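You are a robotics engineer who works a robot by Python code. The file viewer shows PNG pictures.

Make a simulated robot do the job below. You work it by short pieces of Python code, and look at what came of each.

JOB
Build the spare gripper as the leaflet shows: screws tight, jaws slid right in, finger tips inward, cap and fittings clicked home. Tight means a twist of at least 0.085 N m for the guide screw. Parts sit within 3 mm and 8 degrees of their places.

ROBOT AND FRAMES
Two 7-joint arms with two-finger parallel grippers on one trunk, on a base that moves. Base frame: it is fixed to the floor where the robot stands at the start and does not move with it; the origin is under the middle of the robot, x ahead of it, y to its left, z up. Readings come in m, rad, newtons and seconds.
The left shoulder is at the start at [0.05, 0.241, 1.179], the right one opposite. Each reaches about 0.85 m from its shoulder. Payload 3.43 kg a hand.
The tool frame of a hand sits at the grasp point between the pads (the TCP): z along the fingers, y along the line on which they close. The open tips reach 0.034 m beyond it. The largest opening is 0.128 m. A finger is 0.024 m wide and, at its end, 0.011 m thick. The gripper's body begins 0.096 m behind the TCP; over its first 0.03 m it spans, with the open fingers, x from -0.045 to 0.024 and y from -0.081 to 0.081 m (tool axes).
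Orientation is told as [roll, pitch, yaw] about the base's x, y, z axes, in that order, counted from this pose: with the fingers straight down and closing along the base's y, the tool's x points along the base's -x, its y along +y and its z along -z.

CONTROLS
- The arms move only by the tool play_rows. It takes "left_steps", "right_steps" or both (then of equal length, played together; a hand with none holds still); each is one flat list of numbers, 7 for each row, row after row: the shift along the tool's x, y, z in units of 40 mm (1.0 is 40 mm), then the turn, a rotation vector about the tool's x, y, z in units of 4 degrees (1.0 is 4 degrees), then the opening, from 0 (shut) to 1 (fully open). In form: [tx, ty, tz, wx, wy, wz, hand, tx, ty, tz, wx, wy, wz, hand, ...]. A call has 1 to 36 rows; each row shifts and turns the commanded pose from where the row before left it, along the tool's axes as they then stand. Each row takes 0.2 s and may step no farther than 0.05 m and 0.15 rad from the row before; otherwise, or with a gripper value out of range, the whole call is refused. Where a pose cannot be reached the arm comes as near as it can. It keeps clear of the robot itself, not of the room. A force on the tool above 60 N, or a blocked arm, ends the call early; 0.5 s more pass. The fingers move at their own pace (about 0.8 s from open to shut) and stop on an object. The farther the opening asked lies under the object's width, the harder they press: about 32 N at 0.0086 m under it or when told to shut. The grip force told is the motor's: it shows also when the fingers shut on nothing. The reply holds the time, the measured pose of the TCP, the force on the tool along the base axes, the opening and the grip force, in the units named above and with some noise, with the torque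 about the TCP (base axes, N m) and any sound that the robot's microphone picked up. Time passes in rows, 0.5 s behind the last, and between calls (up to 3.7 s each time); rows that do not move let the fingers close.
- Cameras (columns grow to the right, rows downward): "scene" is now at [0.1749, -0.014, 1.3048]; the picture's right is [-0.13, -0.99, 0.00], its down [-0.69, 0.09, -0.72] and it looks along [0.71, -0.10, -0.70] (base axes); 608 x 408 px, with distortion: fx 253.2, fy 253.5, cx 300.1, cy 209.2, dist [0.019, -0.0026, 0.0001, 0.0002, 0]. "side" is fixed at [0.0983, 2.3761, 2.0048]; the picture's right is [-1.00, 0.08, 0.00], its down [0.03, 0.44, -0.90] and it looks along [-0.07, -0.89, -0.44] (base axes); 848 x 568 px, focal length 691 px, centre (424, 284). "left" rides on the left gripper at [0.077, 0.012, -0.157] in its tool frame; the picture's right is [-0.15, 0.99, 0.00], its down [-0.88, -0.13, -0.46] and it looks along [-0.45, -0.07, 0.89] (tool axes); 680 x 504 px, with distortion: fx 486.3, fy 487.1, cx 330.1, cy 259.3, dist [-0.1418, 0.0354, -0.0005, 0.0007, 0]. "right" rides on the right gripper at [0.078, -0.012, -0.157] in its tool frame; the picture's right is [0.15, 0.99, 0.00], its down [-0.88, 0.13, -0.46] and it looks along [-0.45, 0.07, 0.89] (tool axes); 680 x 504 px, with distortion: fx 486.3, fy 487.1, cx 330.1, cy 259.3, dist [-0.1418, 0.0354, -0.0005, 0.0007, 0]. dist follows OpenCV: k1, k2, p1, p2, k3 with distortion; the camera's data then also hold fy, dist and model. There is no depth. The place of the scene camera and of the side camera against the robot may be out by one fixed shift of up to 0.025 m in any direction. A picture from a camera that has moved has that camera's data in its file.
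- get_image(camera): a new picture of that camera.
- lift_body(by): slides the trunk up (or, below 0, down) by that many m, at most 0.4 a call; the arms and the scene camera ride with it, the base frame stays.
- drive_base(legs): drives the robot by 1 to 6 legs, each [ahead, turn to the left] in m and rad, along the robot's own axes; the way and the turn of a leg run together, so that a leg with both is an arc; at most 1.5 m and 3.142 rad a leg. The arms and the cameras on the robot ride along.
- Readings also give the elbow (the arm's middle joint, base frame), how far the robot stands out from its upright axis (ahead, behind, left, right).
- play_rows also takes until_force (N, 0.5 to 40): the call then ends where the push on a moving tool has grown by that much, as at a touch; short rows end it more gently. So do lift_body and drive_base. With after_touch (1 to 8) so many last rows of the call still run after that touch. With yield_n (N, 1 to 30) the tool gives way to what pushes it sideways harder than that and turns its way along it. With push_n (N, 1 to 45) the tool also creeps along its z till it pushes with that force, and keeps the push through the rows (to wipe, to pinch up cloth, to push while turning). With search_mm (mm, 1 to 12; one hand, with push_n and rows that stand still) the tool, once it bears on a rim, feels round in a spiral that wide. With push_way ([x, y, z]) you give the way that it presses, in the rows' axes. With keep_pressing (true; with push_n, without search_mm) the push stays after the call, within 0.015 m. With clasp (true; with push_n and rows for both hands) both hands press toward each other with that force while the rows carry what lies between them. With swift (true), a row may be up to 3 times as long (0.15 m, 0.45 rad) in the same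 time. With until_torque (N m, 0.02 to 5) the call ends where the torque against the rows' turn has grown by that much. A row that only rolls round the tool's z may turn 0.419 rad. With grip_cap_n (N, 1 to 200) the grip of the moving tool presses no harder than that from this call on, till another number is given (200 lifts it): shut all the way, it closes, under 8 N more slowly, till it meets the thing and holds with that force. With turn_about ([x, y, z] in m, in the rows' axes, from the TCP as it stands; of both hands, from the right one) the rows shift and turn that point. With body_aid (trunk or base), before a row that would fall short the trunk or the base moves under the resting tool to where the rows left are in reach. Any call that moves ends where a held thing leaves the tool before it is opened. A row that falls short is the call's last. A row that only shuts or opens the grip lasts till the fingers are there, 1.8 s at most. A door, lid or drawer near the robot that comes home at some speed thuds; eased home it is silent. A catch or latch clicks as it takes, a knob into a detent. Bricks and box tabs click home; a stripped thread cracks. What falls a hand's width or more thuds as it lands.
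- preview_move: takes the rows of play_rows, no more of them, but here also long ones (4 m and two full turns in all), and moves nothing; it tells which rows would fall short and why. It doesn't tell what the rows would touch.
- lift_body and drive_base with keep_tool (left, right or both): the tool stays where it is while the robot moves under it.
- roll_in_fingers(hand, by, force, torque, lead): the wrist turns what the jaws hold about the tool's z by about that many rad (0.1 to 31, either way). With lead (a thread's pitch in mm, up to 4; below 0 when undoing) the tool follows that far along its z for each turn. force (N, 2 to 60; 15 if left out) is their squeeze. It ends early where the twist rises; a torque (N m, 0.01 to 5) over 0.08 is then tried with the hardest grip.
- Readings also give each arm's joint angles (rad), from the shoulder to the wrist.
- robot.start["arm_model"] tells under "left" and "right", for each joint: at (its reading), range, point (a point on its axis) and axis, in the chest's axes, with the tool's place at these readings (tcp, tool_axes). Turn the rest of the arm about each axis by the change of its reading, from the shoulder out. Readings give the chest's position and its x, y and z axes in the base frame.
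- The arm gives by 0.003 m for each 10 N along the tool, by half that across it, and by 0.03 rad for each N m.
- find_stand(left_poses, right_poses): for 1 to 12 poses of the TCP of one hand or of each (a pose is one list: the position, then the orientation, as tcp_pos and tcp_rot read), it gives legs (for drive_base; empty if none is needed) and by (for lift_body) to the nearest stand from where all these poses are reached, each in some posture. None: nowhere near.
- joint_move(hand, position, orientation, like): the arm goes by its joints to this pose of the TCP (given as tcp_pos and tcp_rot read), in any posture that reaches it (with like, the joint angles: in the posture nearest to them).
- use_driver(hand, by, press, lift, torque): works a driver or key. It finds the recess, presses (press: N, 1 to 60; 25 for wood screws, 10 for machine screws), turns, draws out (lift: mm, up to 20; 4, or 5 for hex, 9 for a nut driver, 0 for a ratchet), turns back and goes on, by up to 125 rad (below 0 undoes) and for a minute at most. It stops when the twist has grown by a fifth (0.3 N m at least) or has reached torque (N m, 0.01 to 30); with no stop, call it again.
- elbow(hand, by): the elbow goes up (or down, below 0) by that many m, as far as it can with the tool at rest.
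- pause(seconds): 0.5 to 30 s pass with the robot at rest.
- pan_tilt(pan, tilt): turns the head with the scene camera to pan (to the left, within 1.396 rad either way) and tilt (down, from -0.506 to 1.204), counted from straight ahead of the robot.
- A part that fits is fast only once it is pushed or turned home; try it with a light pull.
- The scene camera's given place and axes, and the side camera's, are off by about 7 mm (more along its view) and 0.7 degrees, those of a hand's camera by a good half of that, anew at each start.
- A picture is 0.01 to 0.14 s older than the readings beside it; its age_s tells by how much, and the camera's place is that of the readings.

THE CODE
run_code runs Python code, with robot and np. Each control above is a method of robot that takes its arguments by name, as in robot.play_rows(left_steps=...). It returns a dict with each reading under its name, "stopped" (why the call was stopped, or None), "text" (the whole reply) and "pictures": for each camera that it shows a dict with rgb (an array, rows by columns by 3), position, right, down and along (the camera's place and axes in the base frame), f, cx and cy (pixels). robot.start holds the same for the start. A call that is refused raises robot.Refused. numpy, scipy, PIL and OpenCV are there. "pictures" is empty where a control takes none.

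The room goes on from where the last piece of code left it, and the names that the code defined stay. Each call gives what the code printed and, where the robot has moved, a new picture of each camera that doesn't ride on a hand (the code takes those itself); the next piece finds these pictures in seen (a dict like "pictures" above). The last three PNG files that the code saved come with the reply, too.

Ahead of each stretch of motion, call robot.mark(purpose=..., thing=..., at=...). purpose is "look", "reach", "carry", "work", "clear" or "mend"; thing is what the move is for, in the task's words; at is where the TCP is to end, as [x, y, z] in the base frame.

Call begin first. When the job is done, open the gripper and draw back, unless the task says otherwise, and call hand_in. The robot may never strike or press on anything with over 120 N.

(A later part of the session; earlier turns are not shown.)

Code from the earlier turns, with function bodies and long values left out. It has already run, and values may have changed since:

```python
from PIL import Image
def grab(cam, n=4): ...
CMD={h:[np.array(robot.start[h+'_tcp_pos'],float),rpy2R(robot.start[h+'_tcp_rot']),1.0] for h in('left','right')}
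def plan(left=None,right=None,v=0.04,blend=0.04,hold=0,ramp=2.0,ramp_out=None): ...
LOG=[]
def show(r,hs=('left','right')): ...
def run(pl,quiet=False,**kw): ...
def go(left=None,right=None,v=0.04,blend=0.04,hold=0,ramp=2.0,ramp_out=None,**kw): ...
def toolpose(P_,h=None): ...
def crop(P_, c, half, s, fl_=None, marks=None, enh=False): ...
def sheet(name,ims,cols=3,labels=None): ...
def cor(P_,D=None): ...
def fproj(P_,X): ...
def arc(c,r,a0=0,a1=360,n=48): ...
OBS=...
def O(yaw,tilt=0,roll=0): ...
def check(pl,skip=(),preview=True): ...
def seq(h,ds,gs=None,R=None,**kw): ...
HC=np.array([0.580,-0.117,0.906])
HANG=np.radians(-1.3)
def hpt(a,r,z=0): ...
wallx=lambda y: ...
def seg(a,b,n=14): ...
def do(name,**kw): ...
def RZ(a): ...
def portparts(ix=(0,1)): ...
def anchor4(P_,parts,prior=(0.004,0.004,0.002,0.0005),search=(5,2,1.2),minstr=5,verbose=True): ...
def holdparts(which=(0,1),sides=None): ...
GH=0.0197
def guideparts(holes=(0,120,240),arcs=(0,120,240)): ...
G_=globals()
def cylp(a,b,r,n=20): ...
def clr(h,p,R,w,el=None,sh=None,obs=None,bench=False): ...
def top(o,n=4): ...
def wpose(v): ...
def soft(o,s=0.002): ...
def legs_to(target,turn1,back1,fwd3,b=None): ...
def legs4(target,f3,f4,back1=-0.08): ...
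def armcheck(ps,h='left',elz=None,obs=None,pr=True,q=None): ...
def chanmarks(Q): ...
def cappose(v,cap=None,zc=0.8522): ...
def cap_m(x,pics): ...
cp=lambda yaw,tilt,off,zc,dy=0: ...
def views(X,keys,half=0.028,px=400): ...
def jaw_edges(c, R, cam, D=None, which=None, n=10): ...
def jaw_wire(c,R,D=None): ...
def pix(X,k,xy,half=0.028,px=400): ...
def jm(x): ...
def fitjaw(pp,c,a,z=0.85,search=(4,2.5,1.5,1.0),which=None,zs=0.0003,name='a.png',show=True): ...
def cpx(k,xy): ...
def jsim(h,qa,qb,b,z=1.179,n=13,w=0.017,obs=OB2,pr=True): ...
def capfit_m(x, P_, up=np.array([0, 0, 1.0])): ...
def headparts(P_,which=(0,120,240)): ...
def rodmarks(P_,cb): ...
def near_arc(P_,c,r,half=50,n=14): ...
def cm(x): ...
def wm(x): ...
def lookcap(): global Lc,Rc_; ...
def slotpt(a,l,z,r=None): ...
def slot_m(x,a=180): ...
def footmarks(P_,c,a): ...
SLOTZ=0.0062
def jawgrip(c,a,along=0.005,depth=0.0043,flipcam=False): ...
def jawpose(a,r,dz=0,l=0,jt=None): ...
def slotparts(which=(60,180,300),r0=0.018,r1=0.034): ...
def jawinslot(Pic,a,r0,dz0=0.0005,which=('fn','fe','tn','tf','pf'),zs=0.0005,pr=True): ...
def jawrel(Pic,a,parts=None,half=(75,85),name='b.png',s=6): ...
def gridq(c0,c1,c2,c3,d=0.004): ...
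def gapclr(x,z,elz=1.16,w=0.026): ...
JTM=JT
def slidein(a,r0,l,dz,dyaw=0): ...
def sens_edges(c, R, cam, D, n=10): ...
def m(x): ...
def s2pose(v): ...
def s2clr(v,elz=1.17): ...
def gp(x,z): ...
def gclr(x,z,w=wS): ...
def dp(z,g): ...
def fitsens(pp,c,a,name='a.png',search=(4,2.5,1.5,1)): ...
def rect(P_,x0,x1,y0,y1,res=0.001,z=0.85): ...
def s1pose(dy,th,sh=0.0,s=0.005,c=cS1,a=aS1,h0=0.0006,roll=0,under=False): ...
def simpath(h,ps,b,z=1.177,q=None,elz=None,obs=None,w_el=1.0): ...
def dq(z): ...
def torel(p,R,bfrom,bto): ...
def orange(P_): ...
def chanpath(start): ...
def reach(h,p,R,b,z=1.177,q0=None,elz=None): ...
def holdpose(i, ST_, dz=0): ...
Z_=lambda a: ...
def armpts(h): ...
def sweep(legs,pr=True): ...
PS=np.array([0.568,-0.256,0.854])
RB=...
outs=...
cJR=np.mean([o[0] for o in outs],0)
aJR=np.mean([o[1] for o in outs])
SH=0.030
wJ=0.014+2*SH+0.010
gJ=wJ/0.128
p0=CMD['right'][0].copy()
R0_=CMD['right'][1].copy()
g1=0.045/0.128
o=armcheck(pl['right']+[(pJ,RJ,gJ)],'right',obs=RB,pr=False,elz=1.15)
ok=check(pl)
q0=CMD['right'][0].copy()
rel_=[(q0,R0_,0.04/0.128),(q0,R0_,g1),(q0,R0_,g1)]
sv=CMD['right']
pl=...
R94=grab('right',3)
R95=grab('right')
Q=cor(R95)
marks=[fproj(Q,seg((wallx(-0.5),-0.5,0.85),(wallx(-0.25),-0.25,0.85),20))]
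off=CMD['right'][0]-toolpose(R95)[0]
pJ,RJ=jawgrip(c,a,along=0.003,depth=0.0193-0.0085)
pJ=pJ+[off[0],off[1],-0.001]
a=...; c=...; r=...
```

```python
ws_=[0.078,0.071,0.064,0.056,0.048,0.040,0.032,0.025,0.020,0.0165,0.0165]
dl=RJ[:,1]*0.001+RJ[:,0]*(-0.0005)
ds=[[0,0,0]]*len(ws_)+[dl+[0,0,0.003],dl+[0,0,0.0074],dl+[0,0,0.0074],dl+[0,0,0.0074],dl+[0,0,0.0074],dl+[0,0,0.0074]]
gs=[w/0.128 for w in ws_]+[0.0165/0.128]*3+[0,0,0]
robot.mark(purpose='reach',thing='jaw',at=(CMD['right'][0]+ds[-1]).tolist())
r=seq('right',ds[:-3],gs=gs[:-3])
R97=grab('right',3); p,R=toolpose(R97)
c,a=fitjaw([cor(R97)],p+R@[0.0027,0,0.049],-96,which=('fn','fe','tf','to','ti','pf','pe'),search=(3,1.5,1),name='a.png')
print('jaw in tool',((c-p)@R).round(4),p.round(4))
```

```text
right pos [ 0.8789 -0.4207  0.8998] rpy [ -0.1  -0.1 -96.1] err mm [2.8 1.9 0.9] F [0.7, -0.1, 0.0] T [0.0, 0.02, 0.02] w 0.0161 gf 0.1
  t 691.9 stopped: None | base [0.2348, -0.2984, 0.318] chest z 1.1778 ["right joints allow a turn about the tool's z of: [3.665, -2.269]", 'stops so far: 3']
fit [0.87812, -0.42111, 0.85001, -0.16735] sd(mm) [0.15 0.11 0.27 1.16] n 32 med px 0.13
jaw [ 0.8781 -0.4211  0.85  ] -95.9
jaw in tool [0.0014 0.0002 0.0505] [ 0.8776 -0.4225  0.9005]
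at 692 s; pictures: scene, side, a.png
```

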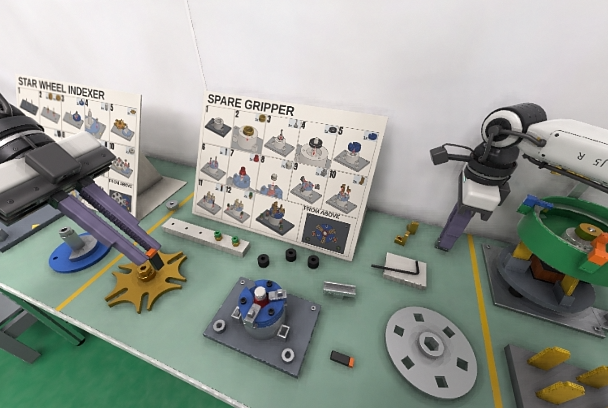

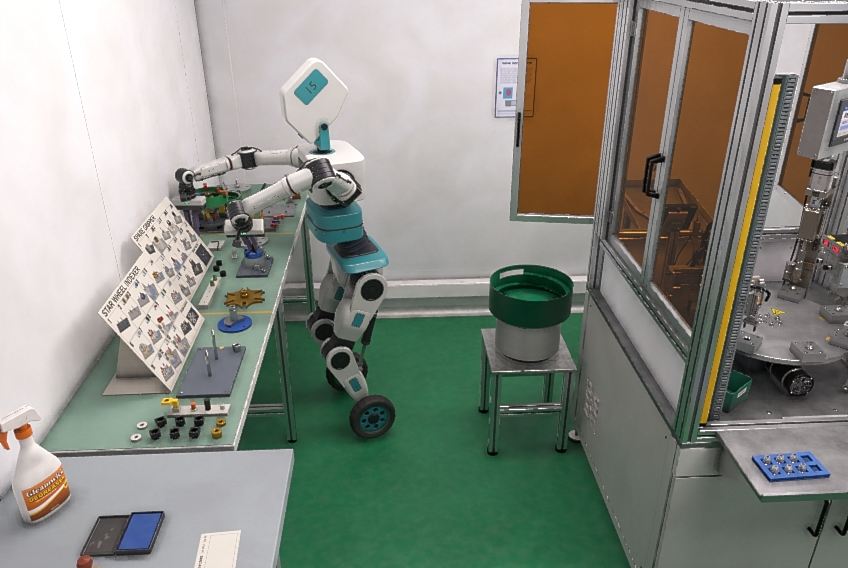

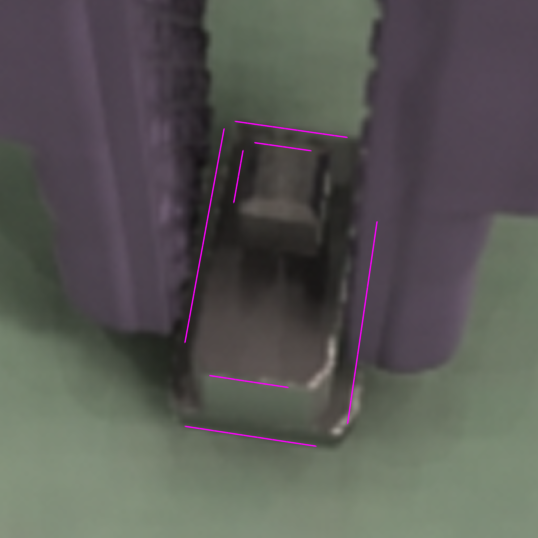

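```python
d=RJ[:,0]*(-0.0008)+[0,0,-0.0007]
r=seq('right',[d,d,d,d],gs=[0.0165/0.128,0,0,0])
R98=grab('right',3); p,R=toolpose(R98)
c,a=fitjaw([cor(R98)],p+R@[0.0022,0,0.0491],-96,z=p[2]-0.0491,which=('fn','fe','tf','to','ti','pf','pe'),search=(3,1.5,1),name='a.png')
jt=(c-p)@R; print('jaw in tool',jt.round(4),p.round(4))
JT=(np.array([jt[0],-0.0001,0.0491]),np.diag([-1.,1,-1]))
pe,Re=jawpose(60,0.056,0.0005); p0=CMD['right'][0].copy()
pl=plan(right=[(p0+[-0.002,0,0.03],RJ,0),(np.array([0.80,-0.385,0.98]),O(-80),0),(np.array([0.70,-0.24,0.995]),O(-15),0),(np.array([0.655,-0.11,0.985]),O(40),0),(np.array([0.628,-0.06,0.97]),Re,0),(pe,Re,0)],v=0.04,blend=0.035,hold=1,ramp_out=2.5)
o=armcheck(pl['right'],'right',obs=dict(RB,rod=OBS['rod']),pr=False,elz=1.16)
for (p,R,g_),x in zip(pl['right'],o):
    c=p+R@JT[0]; print(p.round(3),x[1],x[3][0],'jaw r,z',round(np.linalg.norm((c-HC)[:2]),3),c[2].round(3),x[4])
ok=check(pl)
```

```text
right pos [ 0.8778 -0.4228  0.8993] rpy [ -0.1  -0.1 -96.1] err mm [1.8 0.6 1.1] F [-0.5, -0.9, 0.1] T [0.02, 0.0, 0.0] w 0.0131 gf 31.9
  t 693.2 stopped: None | base [0.2348, -0.2984, 0.318] chest z 1.1778 ["right joints allow a turn about the tool's z of: [3.665, -2.269]", 'stops so far: 3']
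fit [0.87645, -0.42148, 0.8492, -0.16751] sd(mm) [0.08 0.11 0.27 0.76] n 35 med px 0.1
jaw [ 0.8764 -0.4215  0.8492] -96.0
jaw in tool [ 0.0029 -0.0001  0.0491] [ 0.8762 -0.4244  0.8983]
[ 0.875 -0.423  0.908] 0.0 ('body/wall', 9.8) jaw r,z 0.424 0.859 [1.5, 0.73, -1.55, 1.19, -1.61, 1.52, -0.69]
[ 0.867 -0.42   0.932] 0.0 ('motor/tab', 18.5) jaw r,z 0.415 0.883 [1.49, 0.74, -1.46, 1.24, -1.65, 1.6, -0.68]
[ 0.839 -0.405  0.953] 0.0 ('motor/tab', 41.4) jaw r,z 0.385 0.904 [1.48, 0.77, -1.39, 1.39, -1.66, 1.67, -0.68]
[ 0.811 -0.39   0.971] 0.0 ('tip+/fingB', 64.2) jaw r,z 0.355 0.922 [1.47, 0.78, -1.33, 1.51, -1.65, 1.73, -0.68]
[ 0.793 -0.374  0.981] 0.0 ('tip+/fingB', 75.6) jaw r,z 0.331 0.932 [1.47, 0.76, -1.31, 1.57, -1.64, 1.77, -0.72]
[ 0.781 -0.358  0.983] 0.0 ('tip+/fingB', 81.1) jaw r,z 0.311 0.934 [1.48, 0.73, -1.31, 1.6, -1.64, 1.77, -0.79]
[ 0.77  -0.342  0.984] 0.0 ('tip+/fingB', 85.3) jaw r,z 0.291 0.935 [1.48, 0.7, -1.31, 1.62, -1.63, 1.78, -0.87]
[ 0.759 -0.325  0.986] 0.0 ('tip+/leaflet', 86.3) jaw r,z 0.272 0.937 [1.48, 0.67, -1.31, 1.64, -1.63, 1.78, -0.94]
[ 0.747 -0.309  0.988] 0.0 ('tip+/leaflet', 81.9) jaw r,z 0.252 0.939 [1.48, 0.63, -1.31, 1.65, -1.63, 1.79, -1.02]
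[ 0.736 -0.292  0.99 ] 0.0 ('tip+/leaflet', 78.2) jaw r,z 0.232 0.94 [1.49, 0.59, -1.31, 1.66, -1.62, 1.79, -1.09]
[ 0.725 -0.276  0.991] 0.0 ('tip+/leaflet', 76.3) jaw r,z 0.213 0.942 [1.49, 0.54, -1.3, 1.66, -1.62, 1.8, -1.17]
[ 0.714 -0.26   0.993] 0.0 ('elbow/orange', 79.7) jaw r,z 0.193 0.944 [1.49, 0.5, -1.3, 1.66, -1.62, 1.81, -1.26]
[ 0.703 -0.243  0.994] 0.0 ('elbow/orange', 79.8) jaw r,z 0.174 0.945 [1.49, 0.45, -1.3, 1.66, -1.62, 1.81, -1.34]
[ 0.695 -0.226  0.994] 0.0 ('elbow/orange', 82.1) jaw r,z 0.157 0.945 [1.49, 0.4, -1.31, 1.64, -1.63, 1.81, -1.44]
[ 0.689 -0.209  0.993] 0.0 ('elbow/orange', 86.6) jaw r,z 0.141 0.944 [1.49, 0.34, -1.31, 1.6, -1.64, 1.81, -1.55]
[ 0.683 -0.192  0.991] 0.0 ('elbow/orange', 93.1) jaw r,z 0.125 0.942 [1.5, 0.29, -1.32, 1.57, -1.65, 1.8, -1.66]
[ 0.677 -0.174  0.99 ] 0.0 ('tip+/rod', 90.8) jaw r,z 0.111 0.941 [1.5, 0.23, -1.32, 1.53, -1.65, 1.8, -1.77]
[ 0.671 -0.157  0.989] 0.0 ('tip+/rod', 77.6) jaw r,z 0.098 0.94 [1.5, 0.18, -1.33, 1.48, -1.66, 1.79, -1.89]
[ 0.665 -0.14   0.987] 0.0 ('tip+/rod', 65.8) jaw r,z 0.086 0.938 [1.5, 0.12, -1.33, 1.44, -1.68, 1.79, -2.01]
[ 0.659 -0.122  0.986] 0.0 ('tip+/rod', 56.8) jaw r,z 0.077 0.937 [1.5, 0.07, -1.33, 1.38, -1.69, 1.79, -2.14]
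[ 0.651 -0.104  0.983] 0.0 ('tip+/rod', 50.5) jaw r,z 0.07 0.934 [1.5, 0.01, -1.34, 1.33, -1.7, 1.78, -2.26]
[ 0.641 -0.085  0.977] 0.0 ('tip+/rod', 48.4) jaw r,z 0.067 0.928 [1.5, -0.06, -1.36, 1.27, -1.71, 1.76, -2.38]
[ 0.631 -0.065  0.972] 0.0 ('tip+/rod', 53.2) jaw r,z 0.07 0.922 [1.5, -0.12, -1.37, 1.21, -1.71, 1.74, -2.51]
[ 0.617 -0.064  0.965] 0.0 ('tip+/rod', 46.5) jaw r,z 0.062 0.916 [1.5, -0.12, -1.4, 1.25, -1.69, 1.72, -2.49]
[ 0.611 -0.067  0.962] 0.0 ('tip-/rod', 40.9) jaw r,z 0.056 0.913 [1.5, -0.12, -1.42, 1.28, -1.68, 1.7, -2.47]
[ 0.611 -0.067  0.962] 0.0 ('tip-/rod', 40.9) jaw r,z 0.056 0.913 [1.5, -0.12, -1.42, 1.28, -1.68, 1.7, -2.47]
right 26 rows; min clearance [(0.6, 'jawR', 4, 0), (14.6, 'wall', 0, 1), (24.4, 'housing', 7, 24)]
every row is in reach
at 693 s; pictures: scene, side, a.png
```

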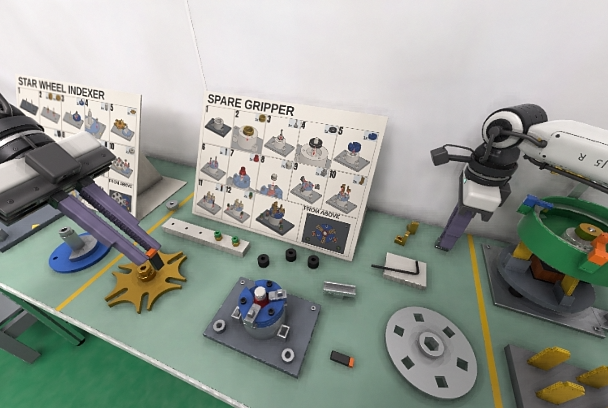

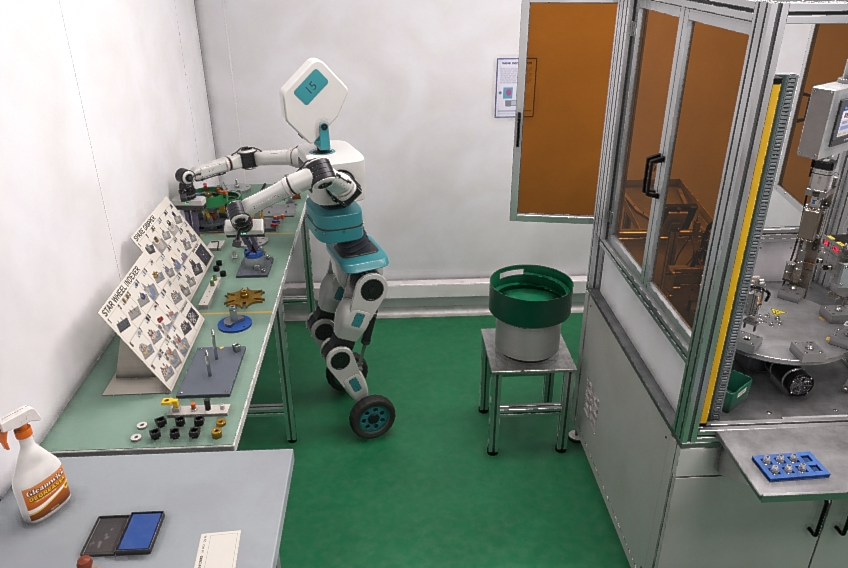

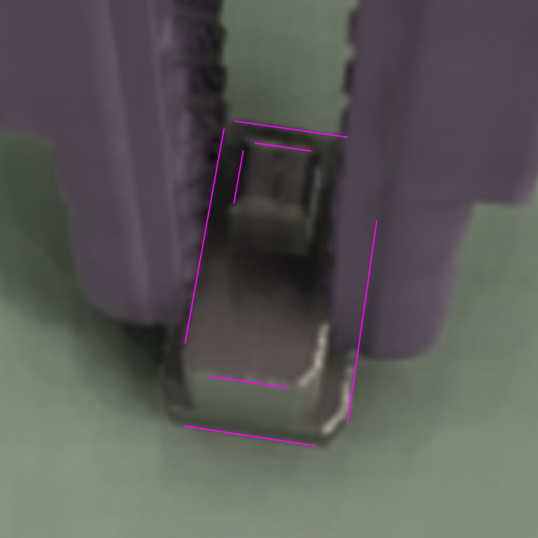

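```python
robot.mark(purpose='carry',thing='jaw',at=pe.tolist())
r=run(pl); print(r['right_joint angles'],r['right_elbow'])
R99=grab('right')
Image.fromarray(crop(R99,(340,252),(340,252),2)[0]).save('a.png')
A,loc=jawrel(R99,60,half=(85,95),s=5.4)
```

```text
right pos [ 0.6107 -0.0661  0.9619] rpy [-0.1  0.  58.8] err mm [0.2 0.5 0.1] F [0.0, -0.2, -0.7] T [-0.04, -0.02, -0.01] w 0.0131 gf 31.3
  t 698.6 stopped: None | base [0.2348, -0.2984, 0.318] chest z 1.1801 ["right joints allow a turn about the tool's z of: [5.411, -0.524]", 'stops so far: 3']
[1.562, -0.11, -1.501, 1.278, -1.6, 1.635, -2.464] [0.6305, -0.3665, 1.1766]
fit [-0.00024, 0.00218, -0.00131, 0.00029] sd(mm) [0.05 0.08 0.2  0.2 ] n 82 med px 0.25
r,l,dz mm [53.89 -1.79  2.02] rpy [ 0.02  0.01 58.71]
at 699 s; pictures: scene, side, a.png, b.png
```

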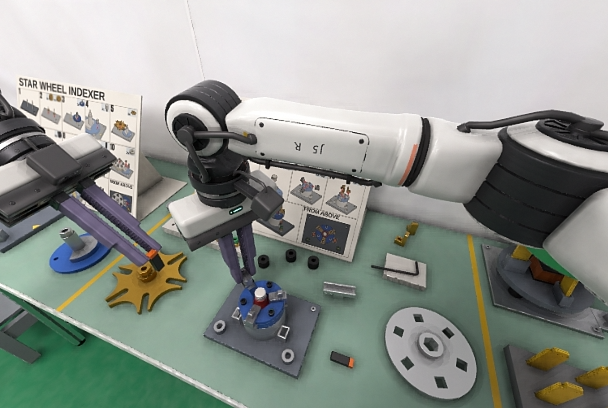

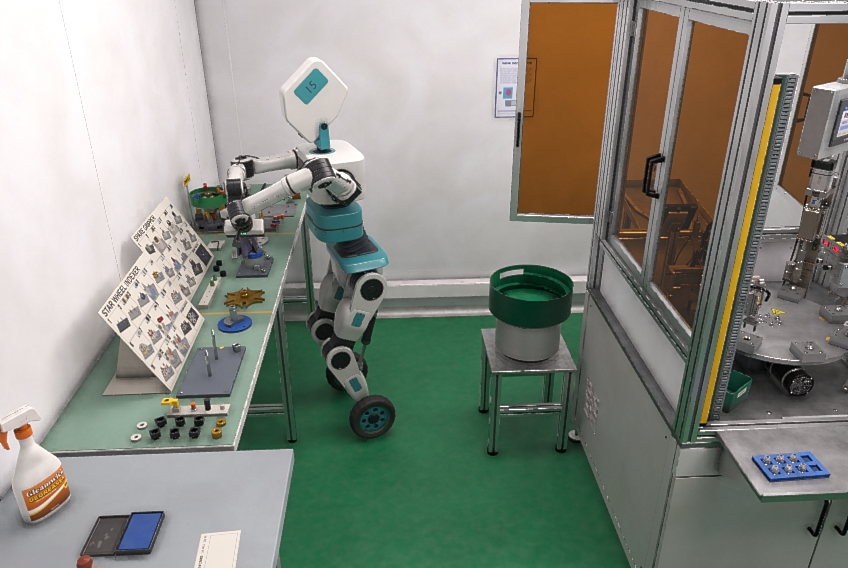

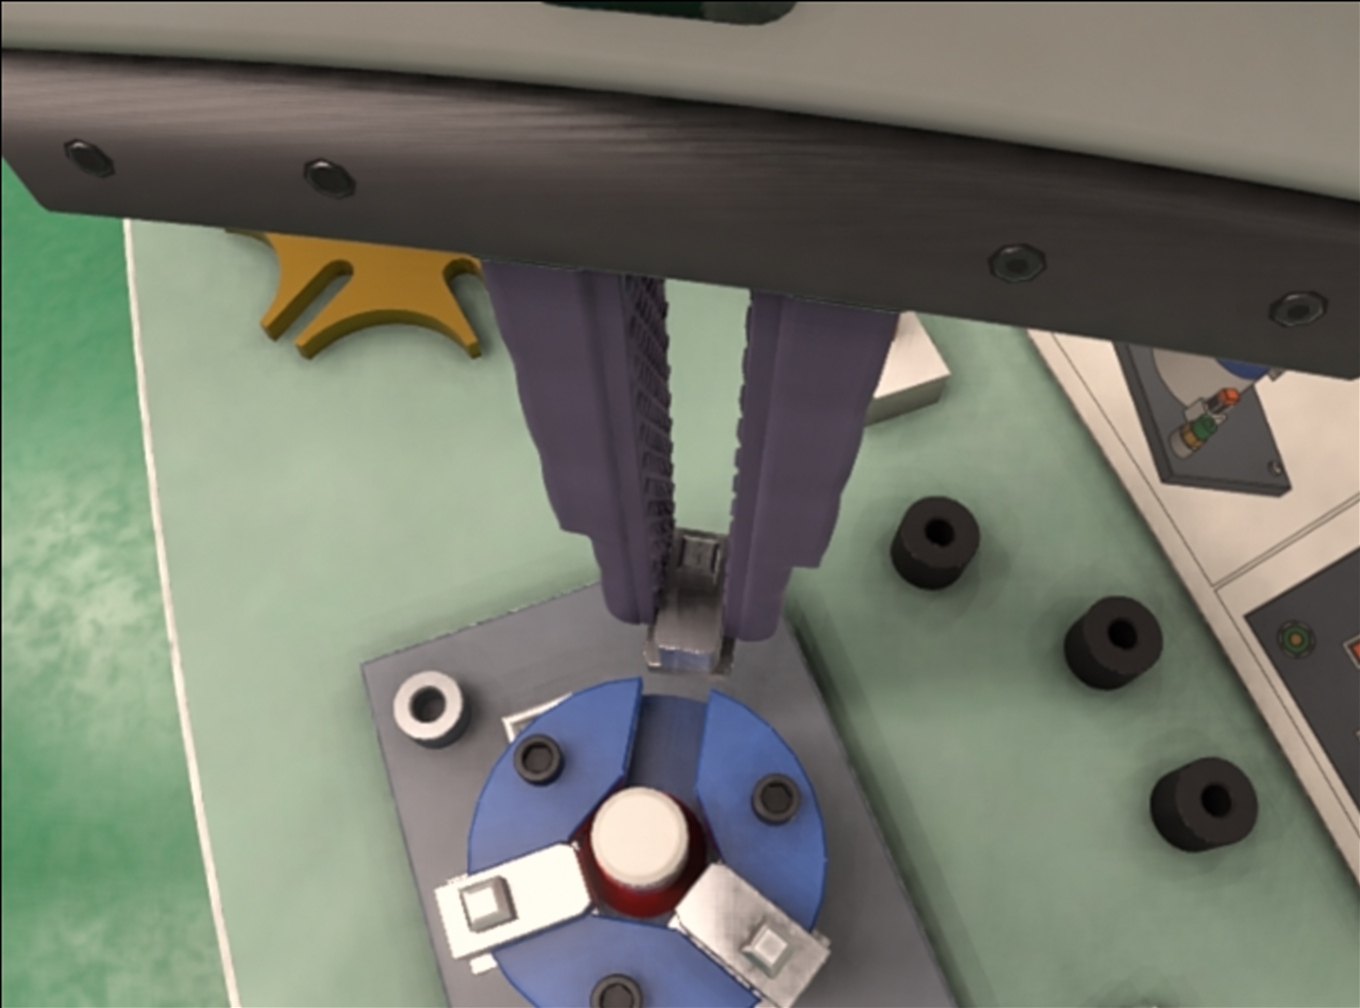

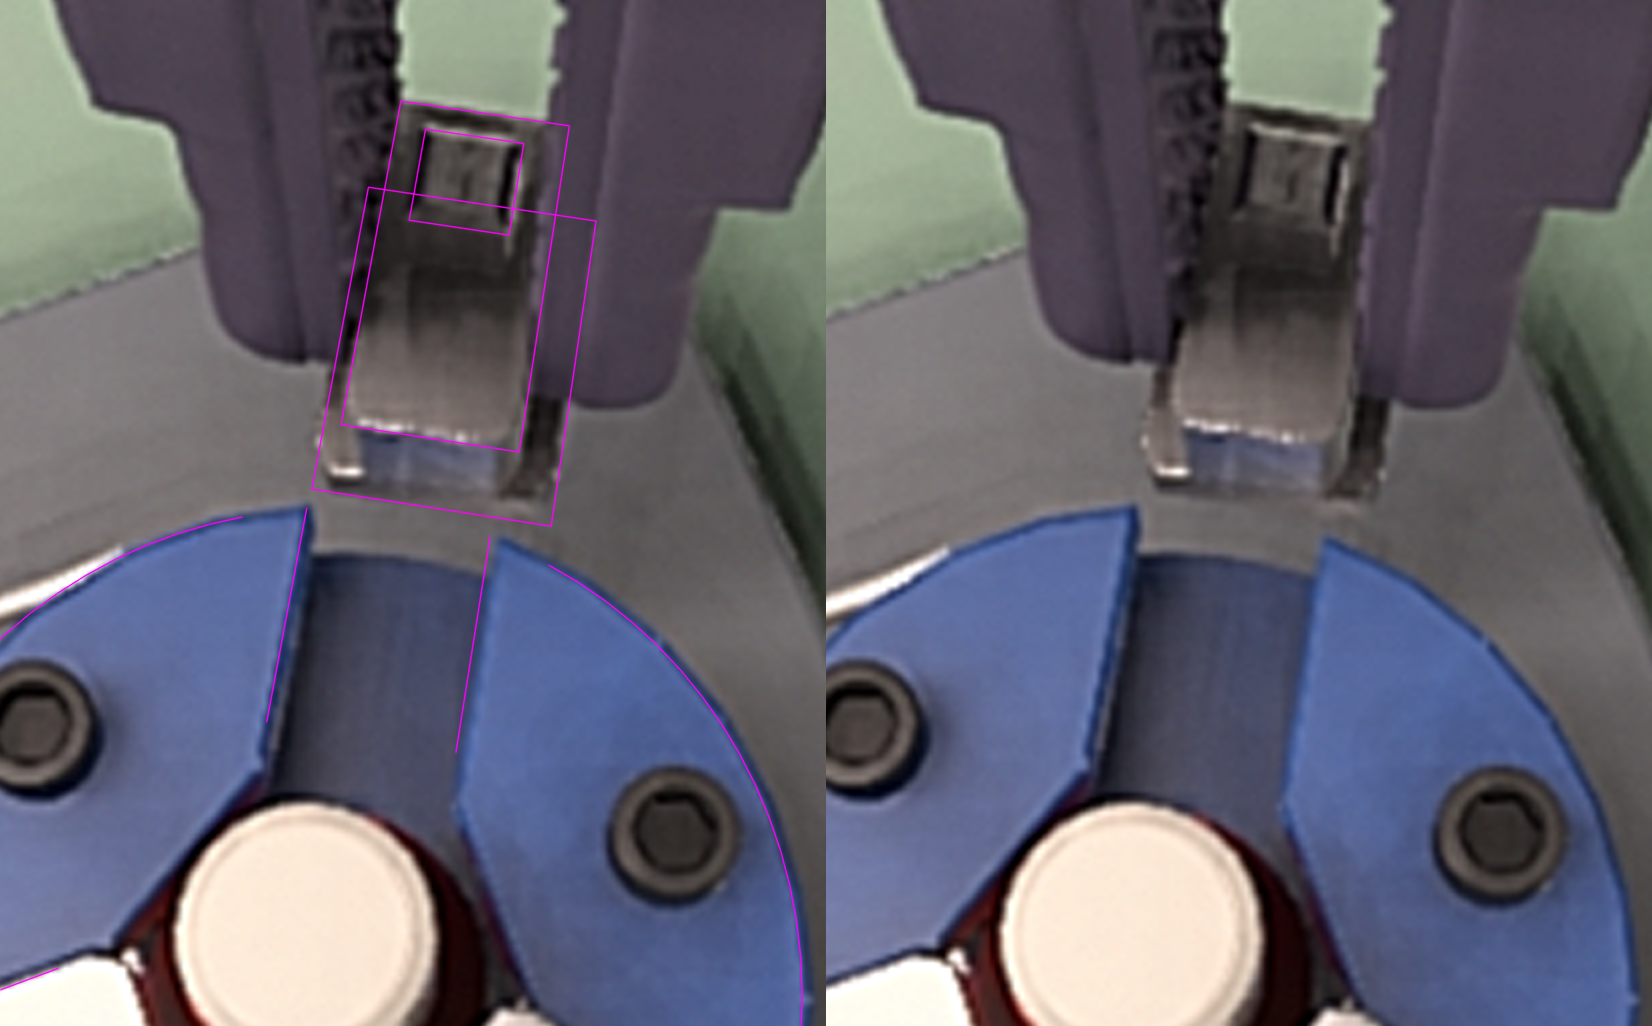

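```python
JTs={'R71':JTM[0],'R72':JTM[0],'R73':JTM[0],'R79':np.array([0.0017,-0.0001,0.0491]),'R80':np.array([0.0017,-0.0001,0.0491]),'R99':JT[0]}
sl={'R71':180,'R72':180,'R73':180,'R79':300,'R80':300,'R99':60}
def hexparts(P_,which=(0,120,240)):
    out=[]
    for a in which:
        c=hpt(a,0.028,GH+0.0053); v=c[:2]-P_['position'][:2]; an=np.degrees(np.arctan2(v[1],v[0])); out.append((arc(c,0.0045,an-85,an+85,16),))
    return out
for nm in('arcs','arcs+heads','arcs+ports+heads'):
  print(nm)
  for k in JTs:
    Pic=G_[k]; parts=[(arc(HC+[0,0,GH],0.0358,np.degrees(HANG)+a-38,np.degrees(HANG)+a+38,30),) for a in(0,120,240)]
    if 'heads' in nm: parts+=hexparts(Pic)
    if 'ports' in nm: parts+=portparts()
    A=anchor4(Pic,parts,prior=(0.004,0.004,0.004,0.0004),search=(6,3,1.5,1.0),verbose=False)
    p,R=A['tool']; c=p+R@JTs[k]; loc=(c-HC)@RZ(HANG+np.radians(sl[k])); print('  ',k,((loc-[0,0,SLOTZ])*1e3).round(2),'by picture pose dz',round((toolpose(Pic)[0][2]-JTs[k][2]-HC[2]-SLOTZ)*1e3,2))
zs_=[robot.get_image(camera='right') for i in range(6)]; print([z.get('right_tcp_pos') for z in zs_],[toolpose(dict(z['pictures']['right'],cam='right'))[0].round(4) for z in zs_])
```

```text
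arcs
   R71 [54.76  1.19  1.56] by picture pose dz -0.04
   R72 [25.68  0.08  0.13] by picture pose dz 0.69
   R73 [27.38  0.35 -2.98] by picture pose dz 0.75
   R79 [56.09 -1.57  2.07] by picture pose dz -0.1
   R80 [25.46  0.23  0.37] by picture pose dz -0.09
   R99 [53.94 -1.63  1.86] by picture pose dz 0.71
arcs+heads
   R71 [54.9   0.05  1.05] by picture pose dz -0.04
   R72 [25.67  0.39  0.12] by picture pose dz 0.69
   R73 [27.38  0.32 -2.92] by picture pose dz 0.75
   R79 [56.03 -0.83  2.19] by picture pose dz -0.1
   R80 [24.69  0.29  2.03] by picture pose dz -0.09
   R99 [53.74 -1.6   1.94] by picture pose dz 0.71
arcs+ports+heads
   R71 [55.33  1.22 -0.16] by picture pose dz -0.04
   R72 [25.7  -0.01  0.07] by picture pose dz 0.69
   R73 [25.63  0.03  0.12] by picture pose dz 0.75
   R79 [55.78 -1.38  1.78] by picture pose dz -0.1
   R80 [25.33  0.43  0.77] by picture pose dz -0.09
   R99 [53.77 -1.78  2.  ] by picture pose dz 0.71
[None, None, None, None, None, None] [array([ 0.6106, -0.0671,  0.962 ]), array([ 0.6106, -0.0671,  0.962 ]), array([ 0.6106, -0.0671,  0.962 ]), array([ 0.6106, -0.0671,  0.962 ]), array([ 0.6106, -0.0671,  0.962 ]), array([ 0.6106, -0.0671,  0.962 ])]
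at 699 s; pictures: none, as the robot has not moved
```

```python
r,u,lat=slidein(60,0.0545,-0.0016,-0.0001,0.0)
R100=grab('right')
A,loc=jawrel(R100,60)
```

```text
right pos [ 0.6061 -0.0695  0.9631] rpy [ 0.  -1.  58.8] err mm [13.3 23.2  1.4] F [1.0, 1.9, -1.4] T [0.09, -0.06, 0.03] w 0.0131 gf 32.5
  t 700.5 stopped: stopped in row 7 (right hand): the force on the tool changed by as much as was asked; the commanded pose now lies on the row's line, as far along as the tool got | base [0.2348, -0.2985, 0.318] chest z 1.1801 ["right joints allow a turn about the tool's z of: [5.411, -0.524]", 'stops so far: 3', "stopped in row 7 (right hand): the force on the tool changed by as much as was asked; the commanded pose now lies on the row's line, as far along as the tool got"]
fit [-0.0, 0.00219, -0.00077, -0.0] sd(mm) [0.04 0.07 0.18 0.16] n 88 med px 0.26
r,l,dz mm [49.04 -0.09  2.96] rpy [ 0.01 -0.87 58.68]
at 700 s; pictures: scene, side, b.png
```

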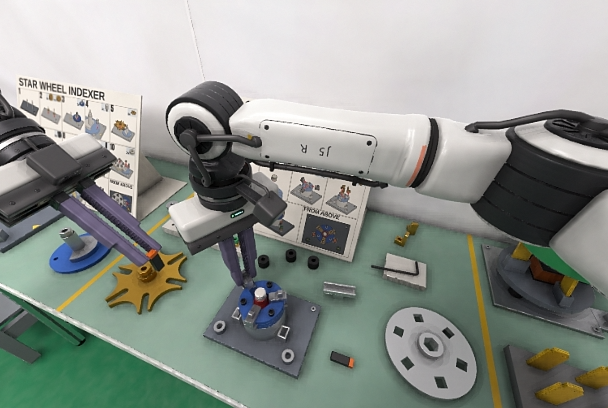

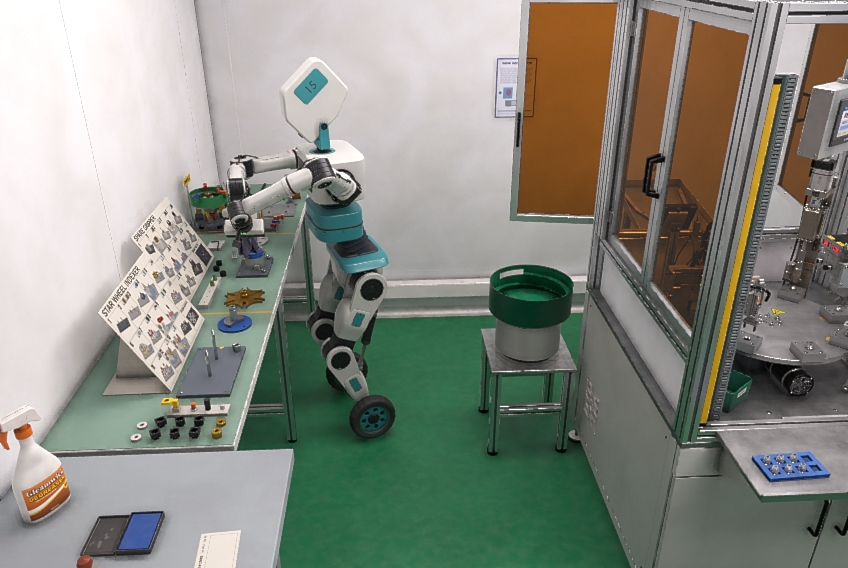

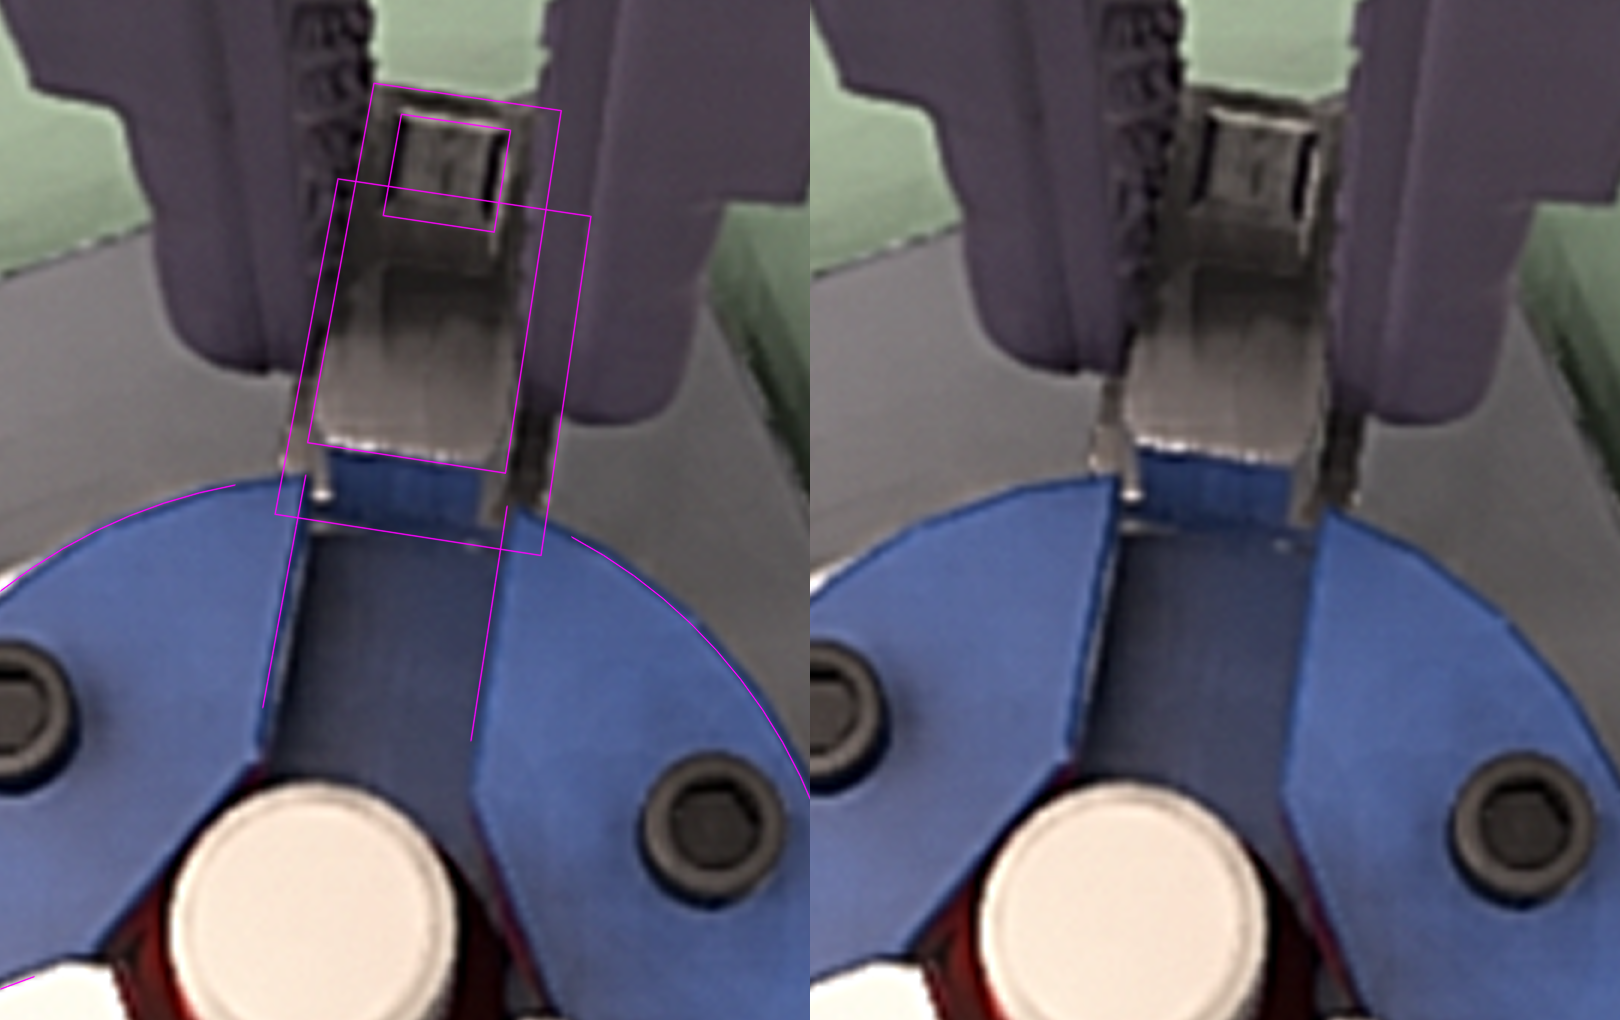

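```python
r=do('pause',seconds=0.8); show(r,['right']); print(r['right_joint angles'],r['right_elbow'])
print(LOG[-2]['text'])
L101=grab('left'); Image.fromarray(crop(L101,(340,252),(340,252),2,fl_=False)[0]).save('a.png')
print(fproj(cor(L101),slotpt(60,0,0.01)))
```

```text
right pos [ 0.6064 -0.0692  0.9631] rpy [-0.1 -0.4 58.7] err mm [0.3 0.3 0. ] F [2.4, 2.4, -1.4] T [0.06, -0.06, 0.0] w 0.0131 gf 31.8
  t 701.3 stopped: None | base [0.2348, -0.2984, 0.318] chest z 1.1801 ['stops so far: 3']
[1.564, -0.098, -1.501, 1.316, -1.602, 1.634, -2.438] [0.6317, -0.3689, 1.1791]
time_s: 700.5
left_tcp_pos: [0.5493, 0.0604, 1.0294]
left_tcp_rot: [0.005, -0.73, -1.595]
left_wrist_force: [0.4, 0.0, -0.4]
left_ft_torque: [-0.02, -0.03, 0.0]
left_gripper_width: 0.0111
left_finger_force: 32.0
left_joint angles: [-0.698, 2.286, 0.367, 1.669, -0.243, 1.225, 1.262]
left_elbow: [0.2775, 0.2113, 1.3298]
right_tcp_pos: [0.6061, -0.0695, 0.9631]
right_tcp_rot: [0.0, -0.017, 1.026]
right_wrist_force: [1.0, 1.9, -1.4]
right_ft_torque: [0.09, -0.06, 0.03]
right_gripper_width: 0.0131
right_finger_force: 32.5
right_joint angles: [1.562, -0.089, -1.499, 1.33, -1.607, 1.627, -2.431]
right_elbow: [0.636, -0.3737, 1.178]
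right joints allow a turn about the tool's z of: [5.411, -0.524]
trunk travel left (down, up): [-0.352, 0.049]
robot x, y, heading: [0.2348, -0.2985, 0.318]
stands out: [0.509, 0.28, 0.542, 0.296]
chest position: [0.2346, -0.2983, 1.1801]
chest axes: [[0.9505, 0.3107, -0.0003], [-0.3107, 0.9505, -0.0002], [0.0002, 0.0002, 1.0]]
head pan, tilt: [0.019, 0.721]
stops so far: 3
stopped in row 7 (right hand): the force on the tool changed by as much as was asked; the commanded pose now lies on the row's line, as far along as the tool got
[[409.7182 172.5901]]
at 701 s; pictures: scene, side, a.png
```

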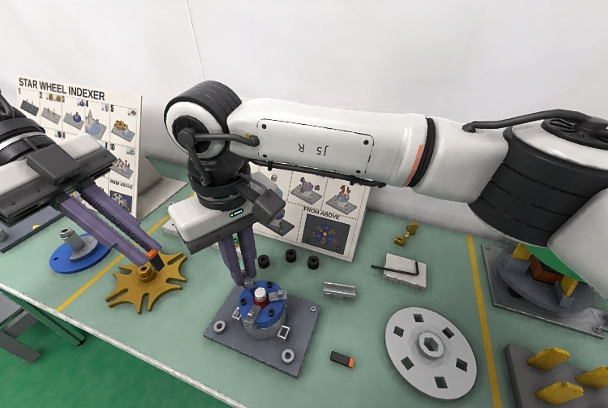

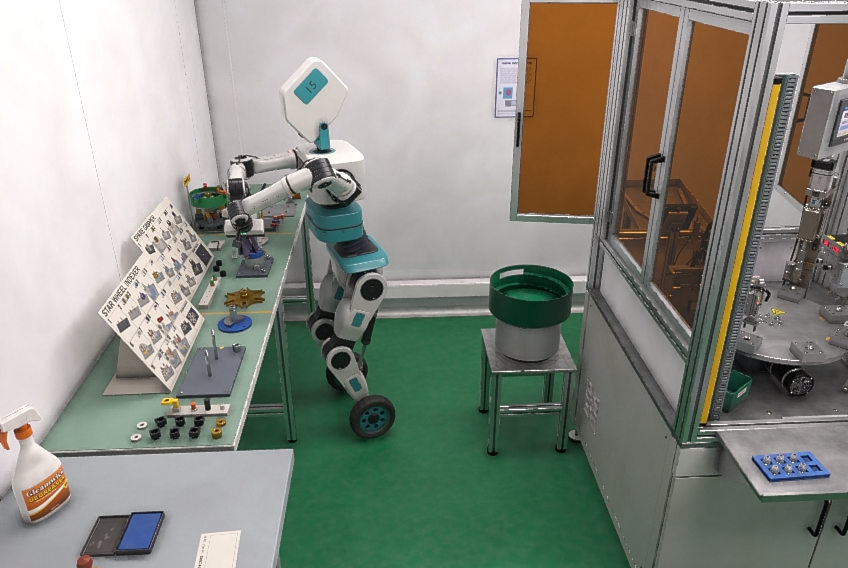

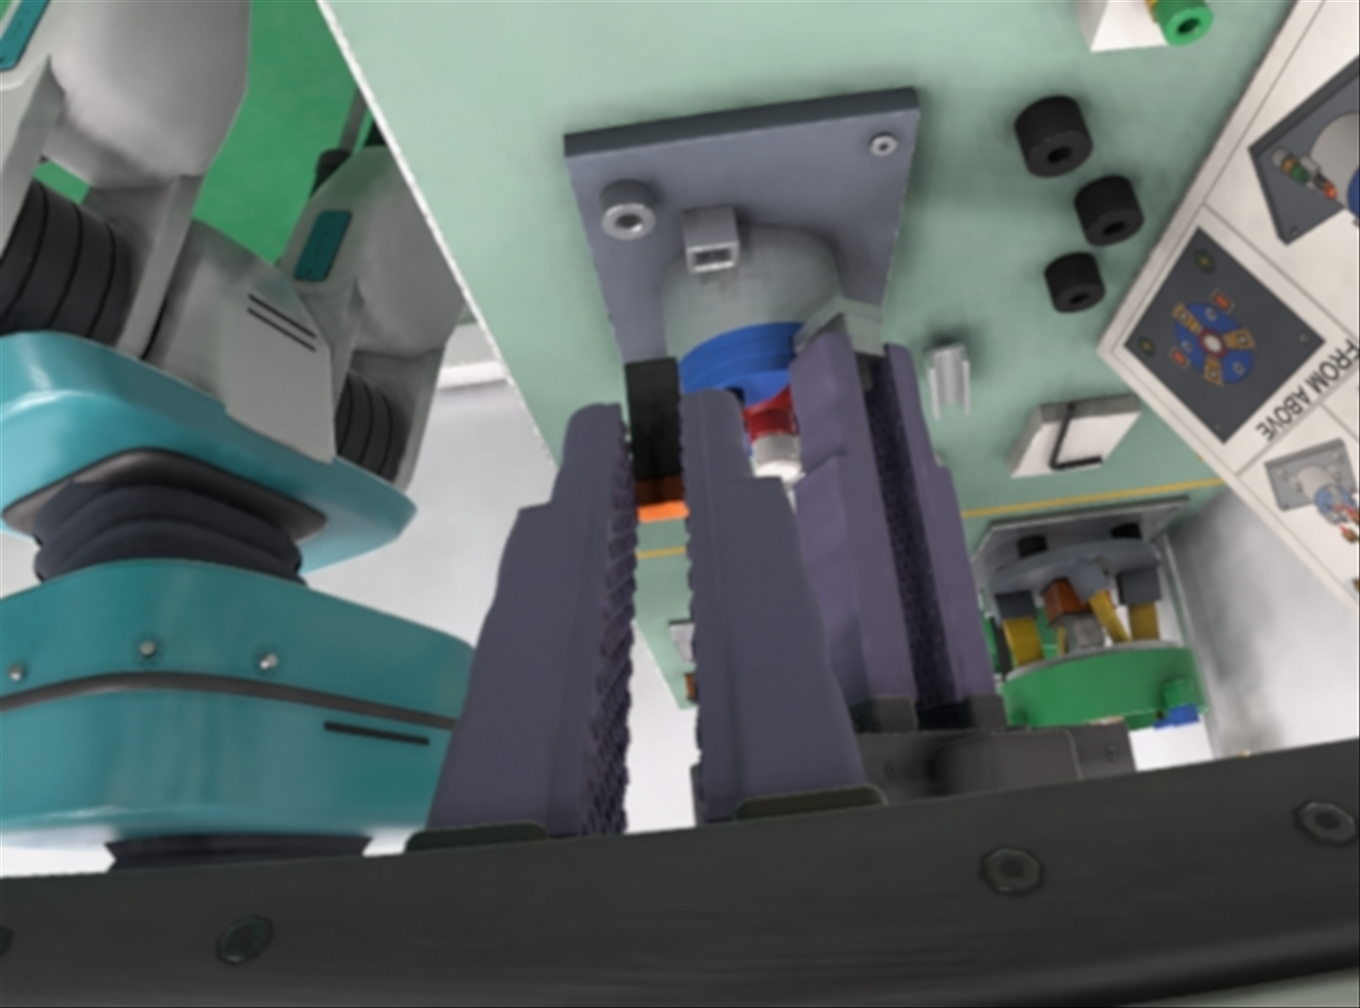

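```python
R101=grab('right')
AL=anchor4(L101,portparts((0,))+holdparts((0,))+[(arc(HC+[0,0,z],0.0358,75,150,16),) for z in(0.0,GH)],prior=(0.004,0.003,0.002,0.0003),search=(5,2.5,1.2))
A=anchor4(R101,guideparts(holes=())+portparts(),prior=(0.004,0.004,0.003,0.001),search=(6,3,1.2)); p,R=A['tool']; c=p+R@JT[0]; print((c-HC)@RZ(HANG+np.radians(60))-[0,0,SLOTZ])
c0=c.copy(); c0[2]=HC[2]+SLOTZ
marks=[fproj(AL,arc(HC+[0,0,z],0.0358,70,150,16)) for z in(0,SLOTZ,0.013,GH)]+[fproj(AL,jaw_wire(c0,R@JT[1])[0])]+[fproj(AL,x[0]) for x in portparts((0,))+holdparts((0,))]
cc=fproj(AL,slotpt(60,0.008,0.0))[0]
sheet('a.png',[crop(L101,cc,(80,42),10,fl_=True,enh=True,marks=m_)[0] for m_ in(marks,None)],1)
```

```text
fit [-0.00145, 0.00238, 0.00218, -0.00016] sd(mm) [0.2  0.93 0.64 0.33] n 100 med px 0.29
fit [-0.00032, 0.00321, -0.00041, 4e-05] sd(mm) [0.05 0.08 0.19 0.17] n 87 med px 0.28
[ 0.049  -0.0002  0.003 ]
at 701 s; pictures: a.png
```

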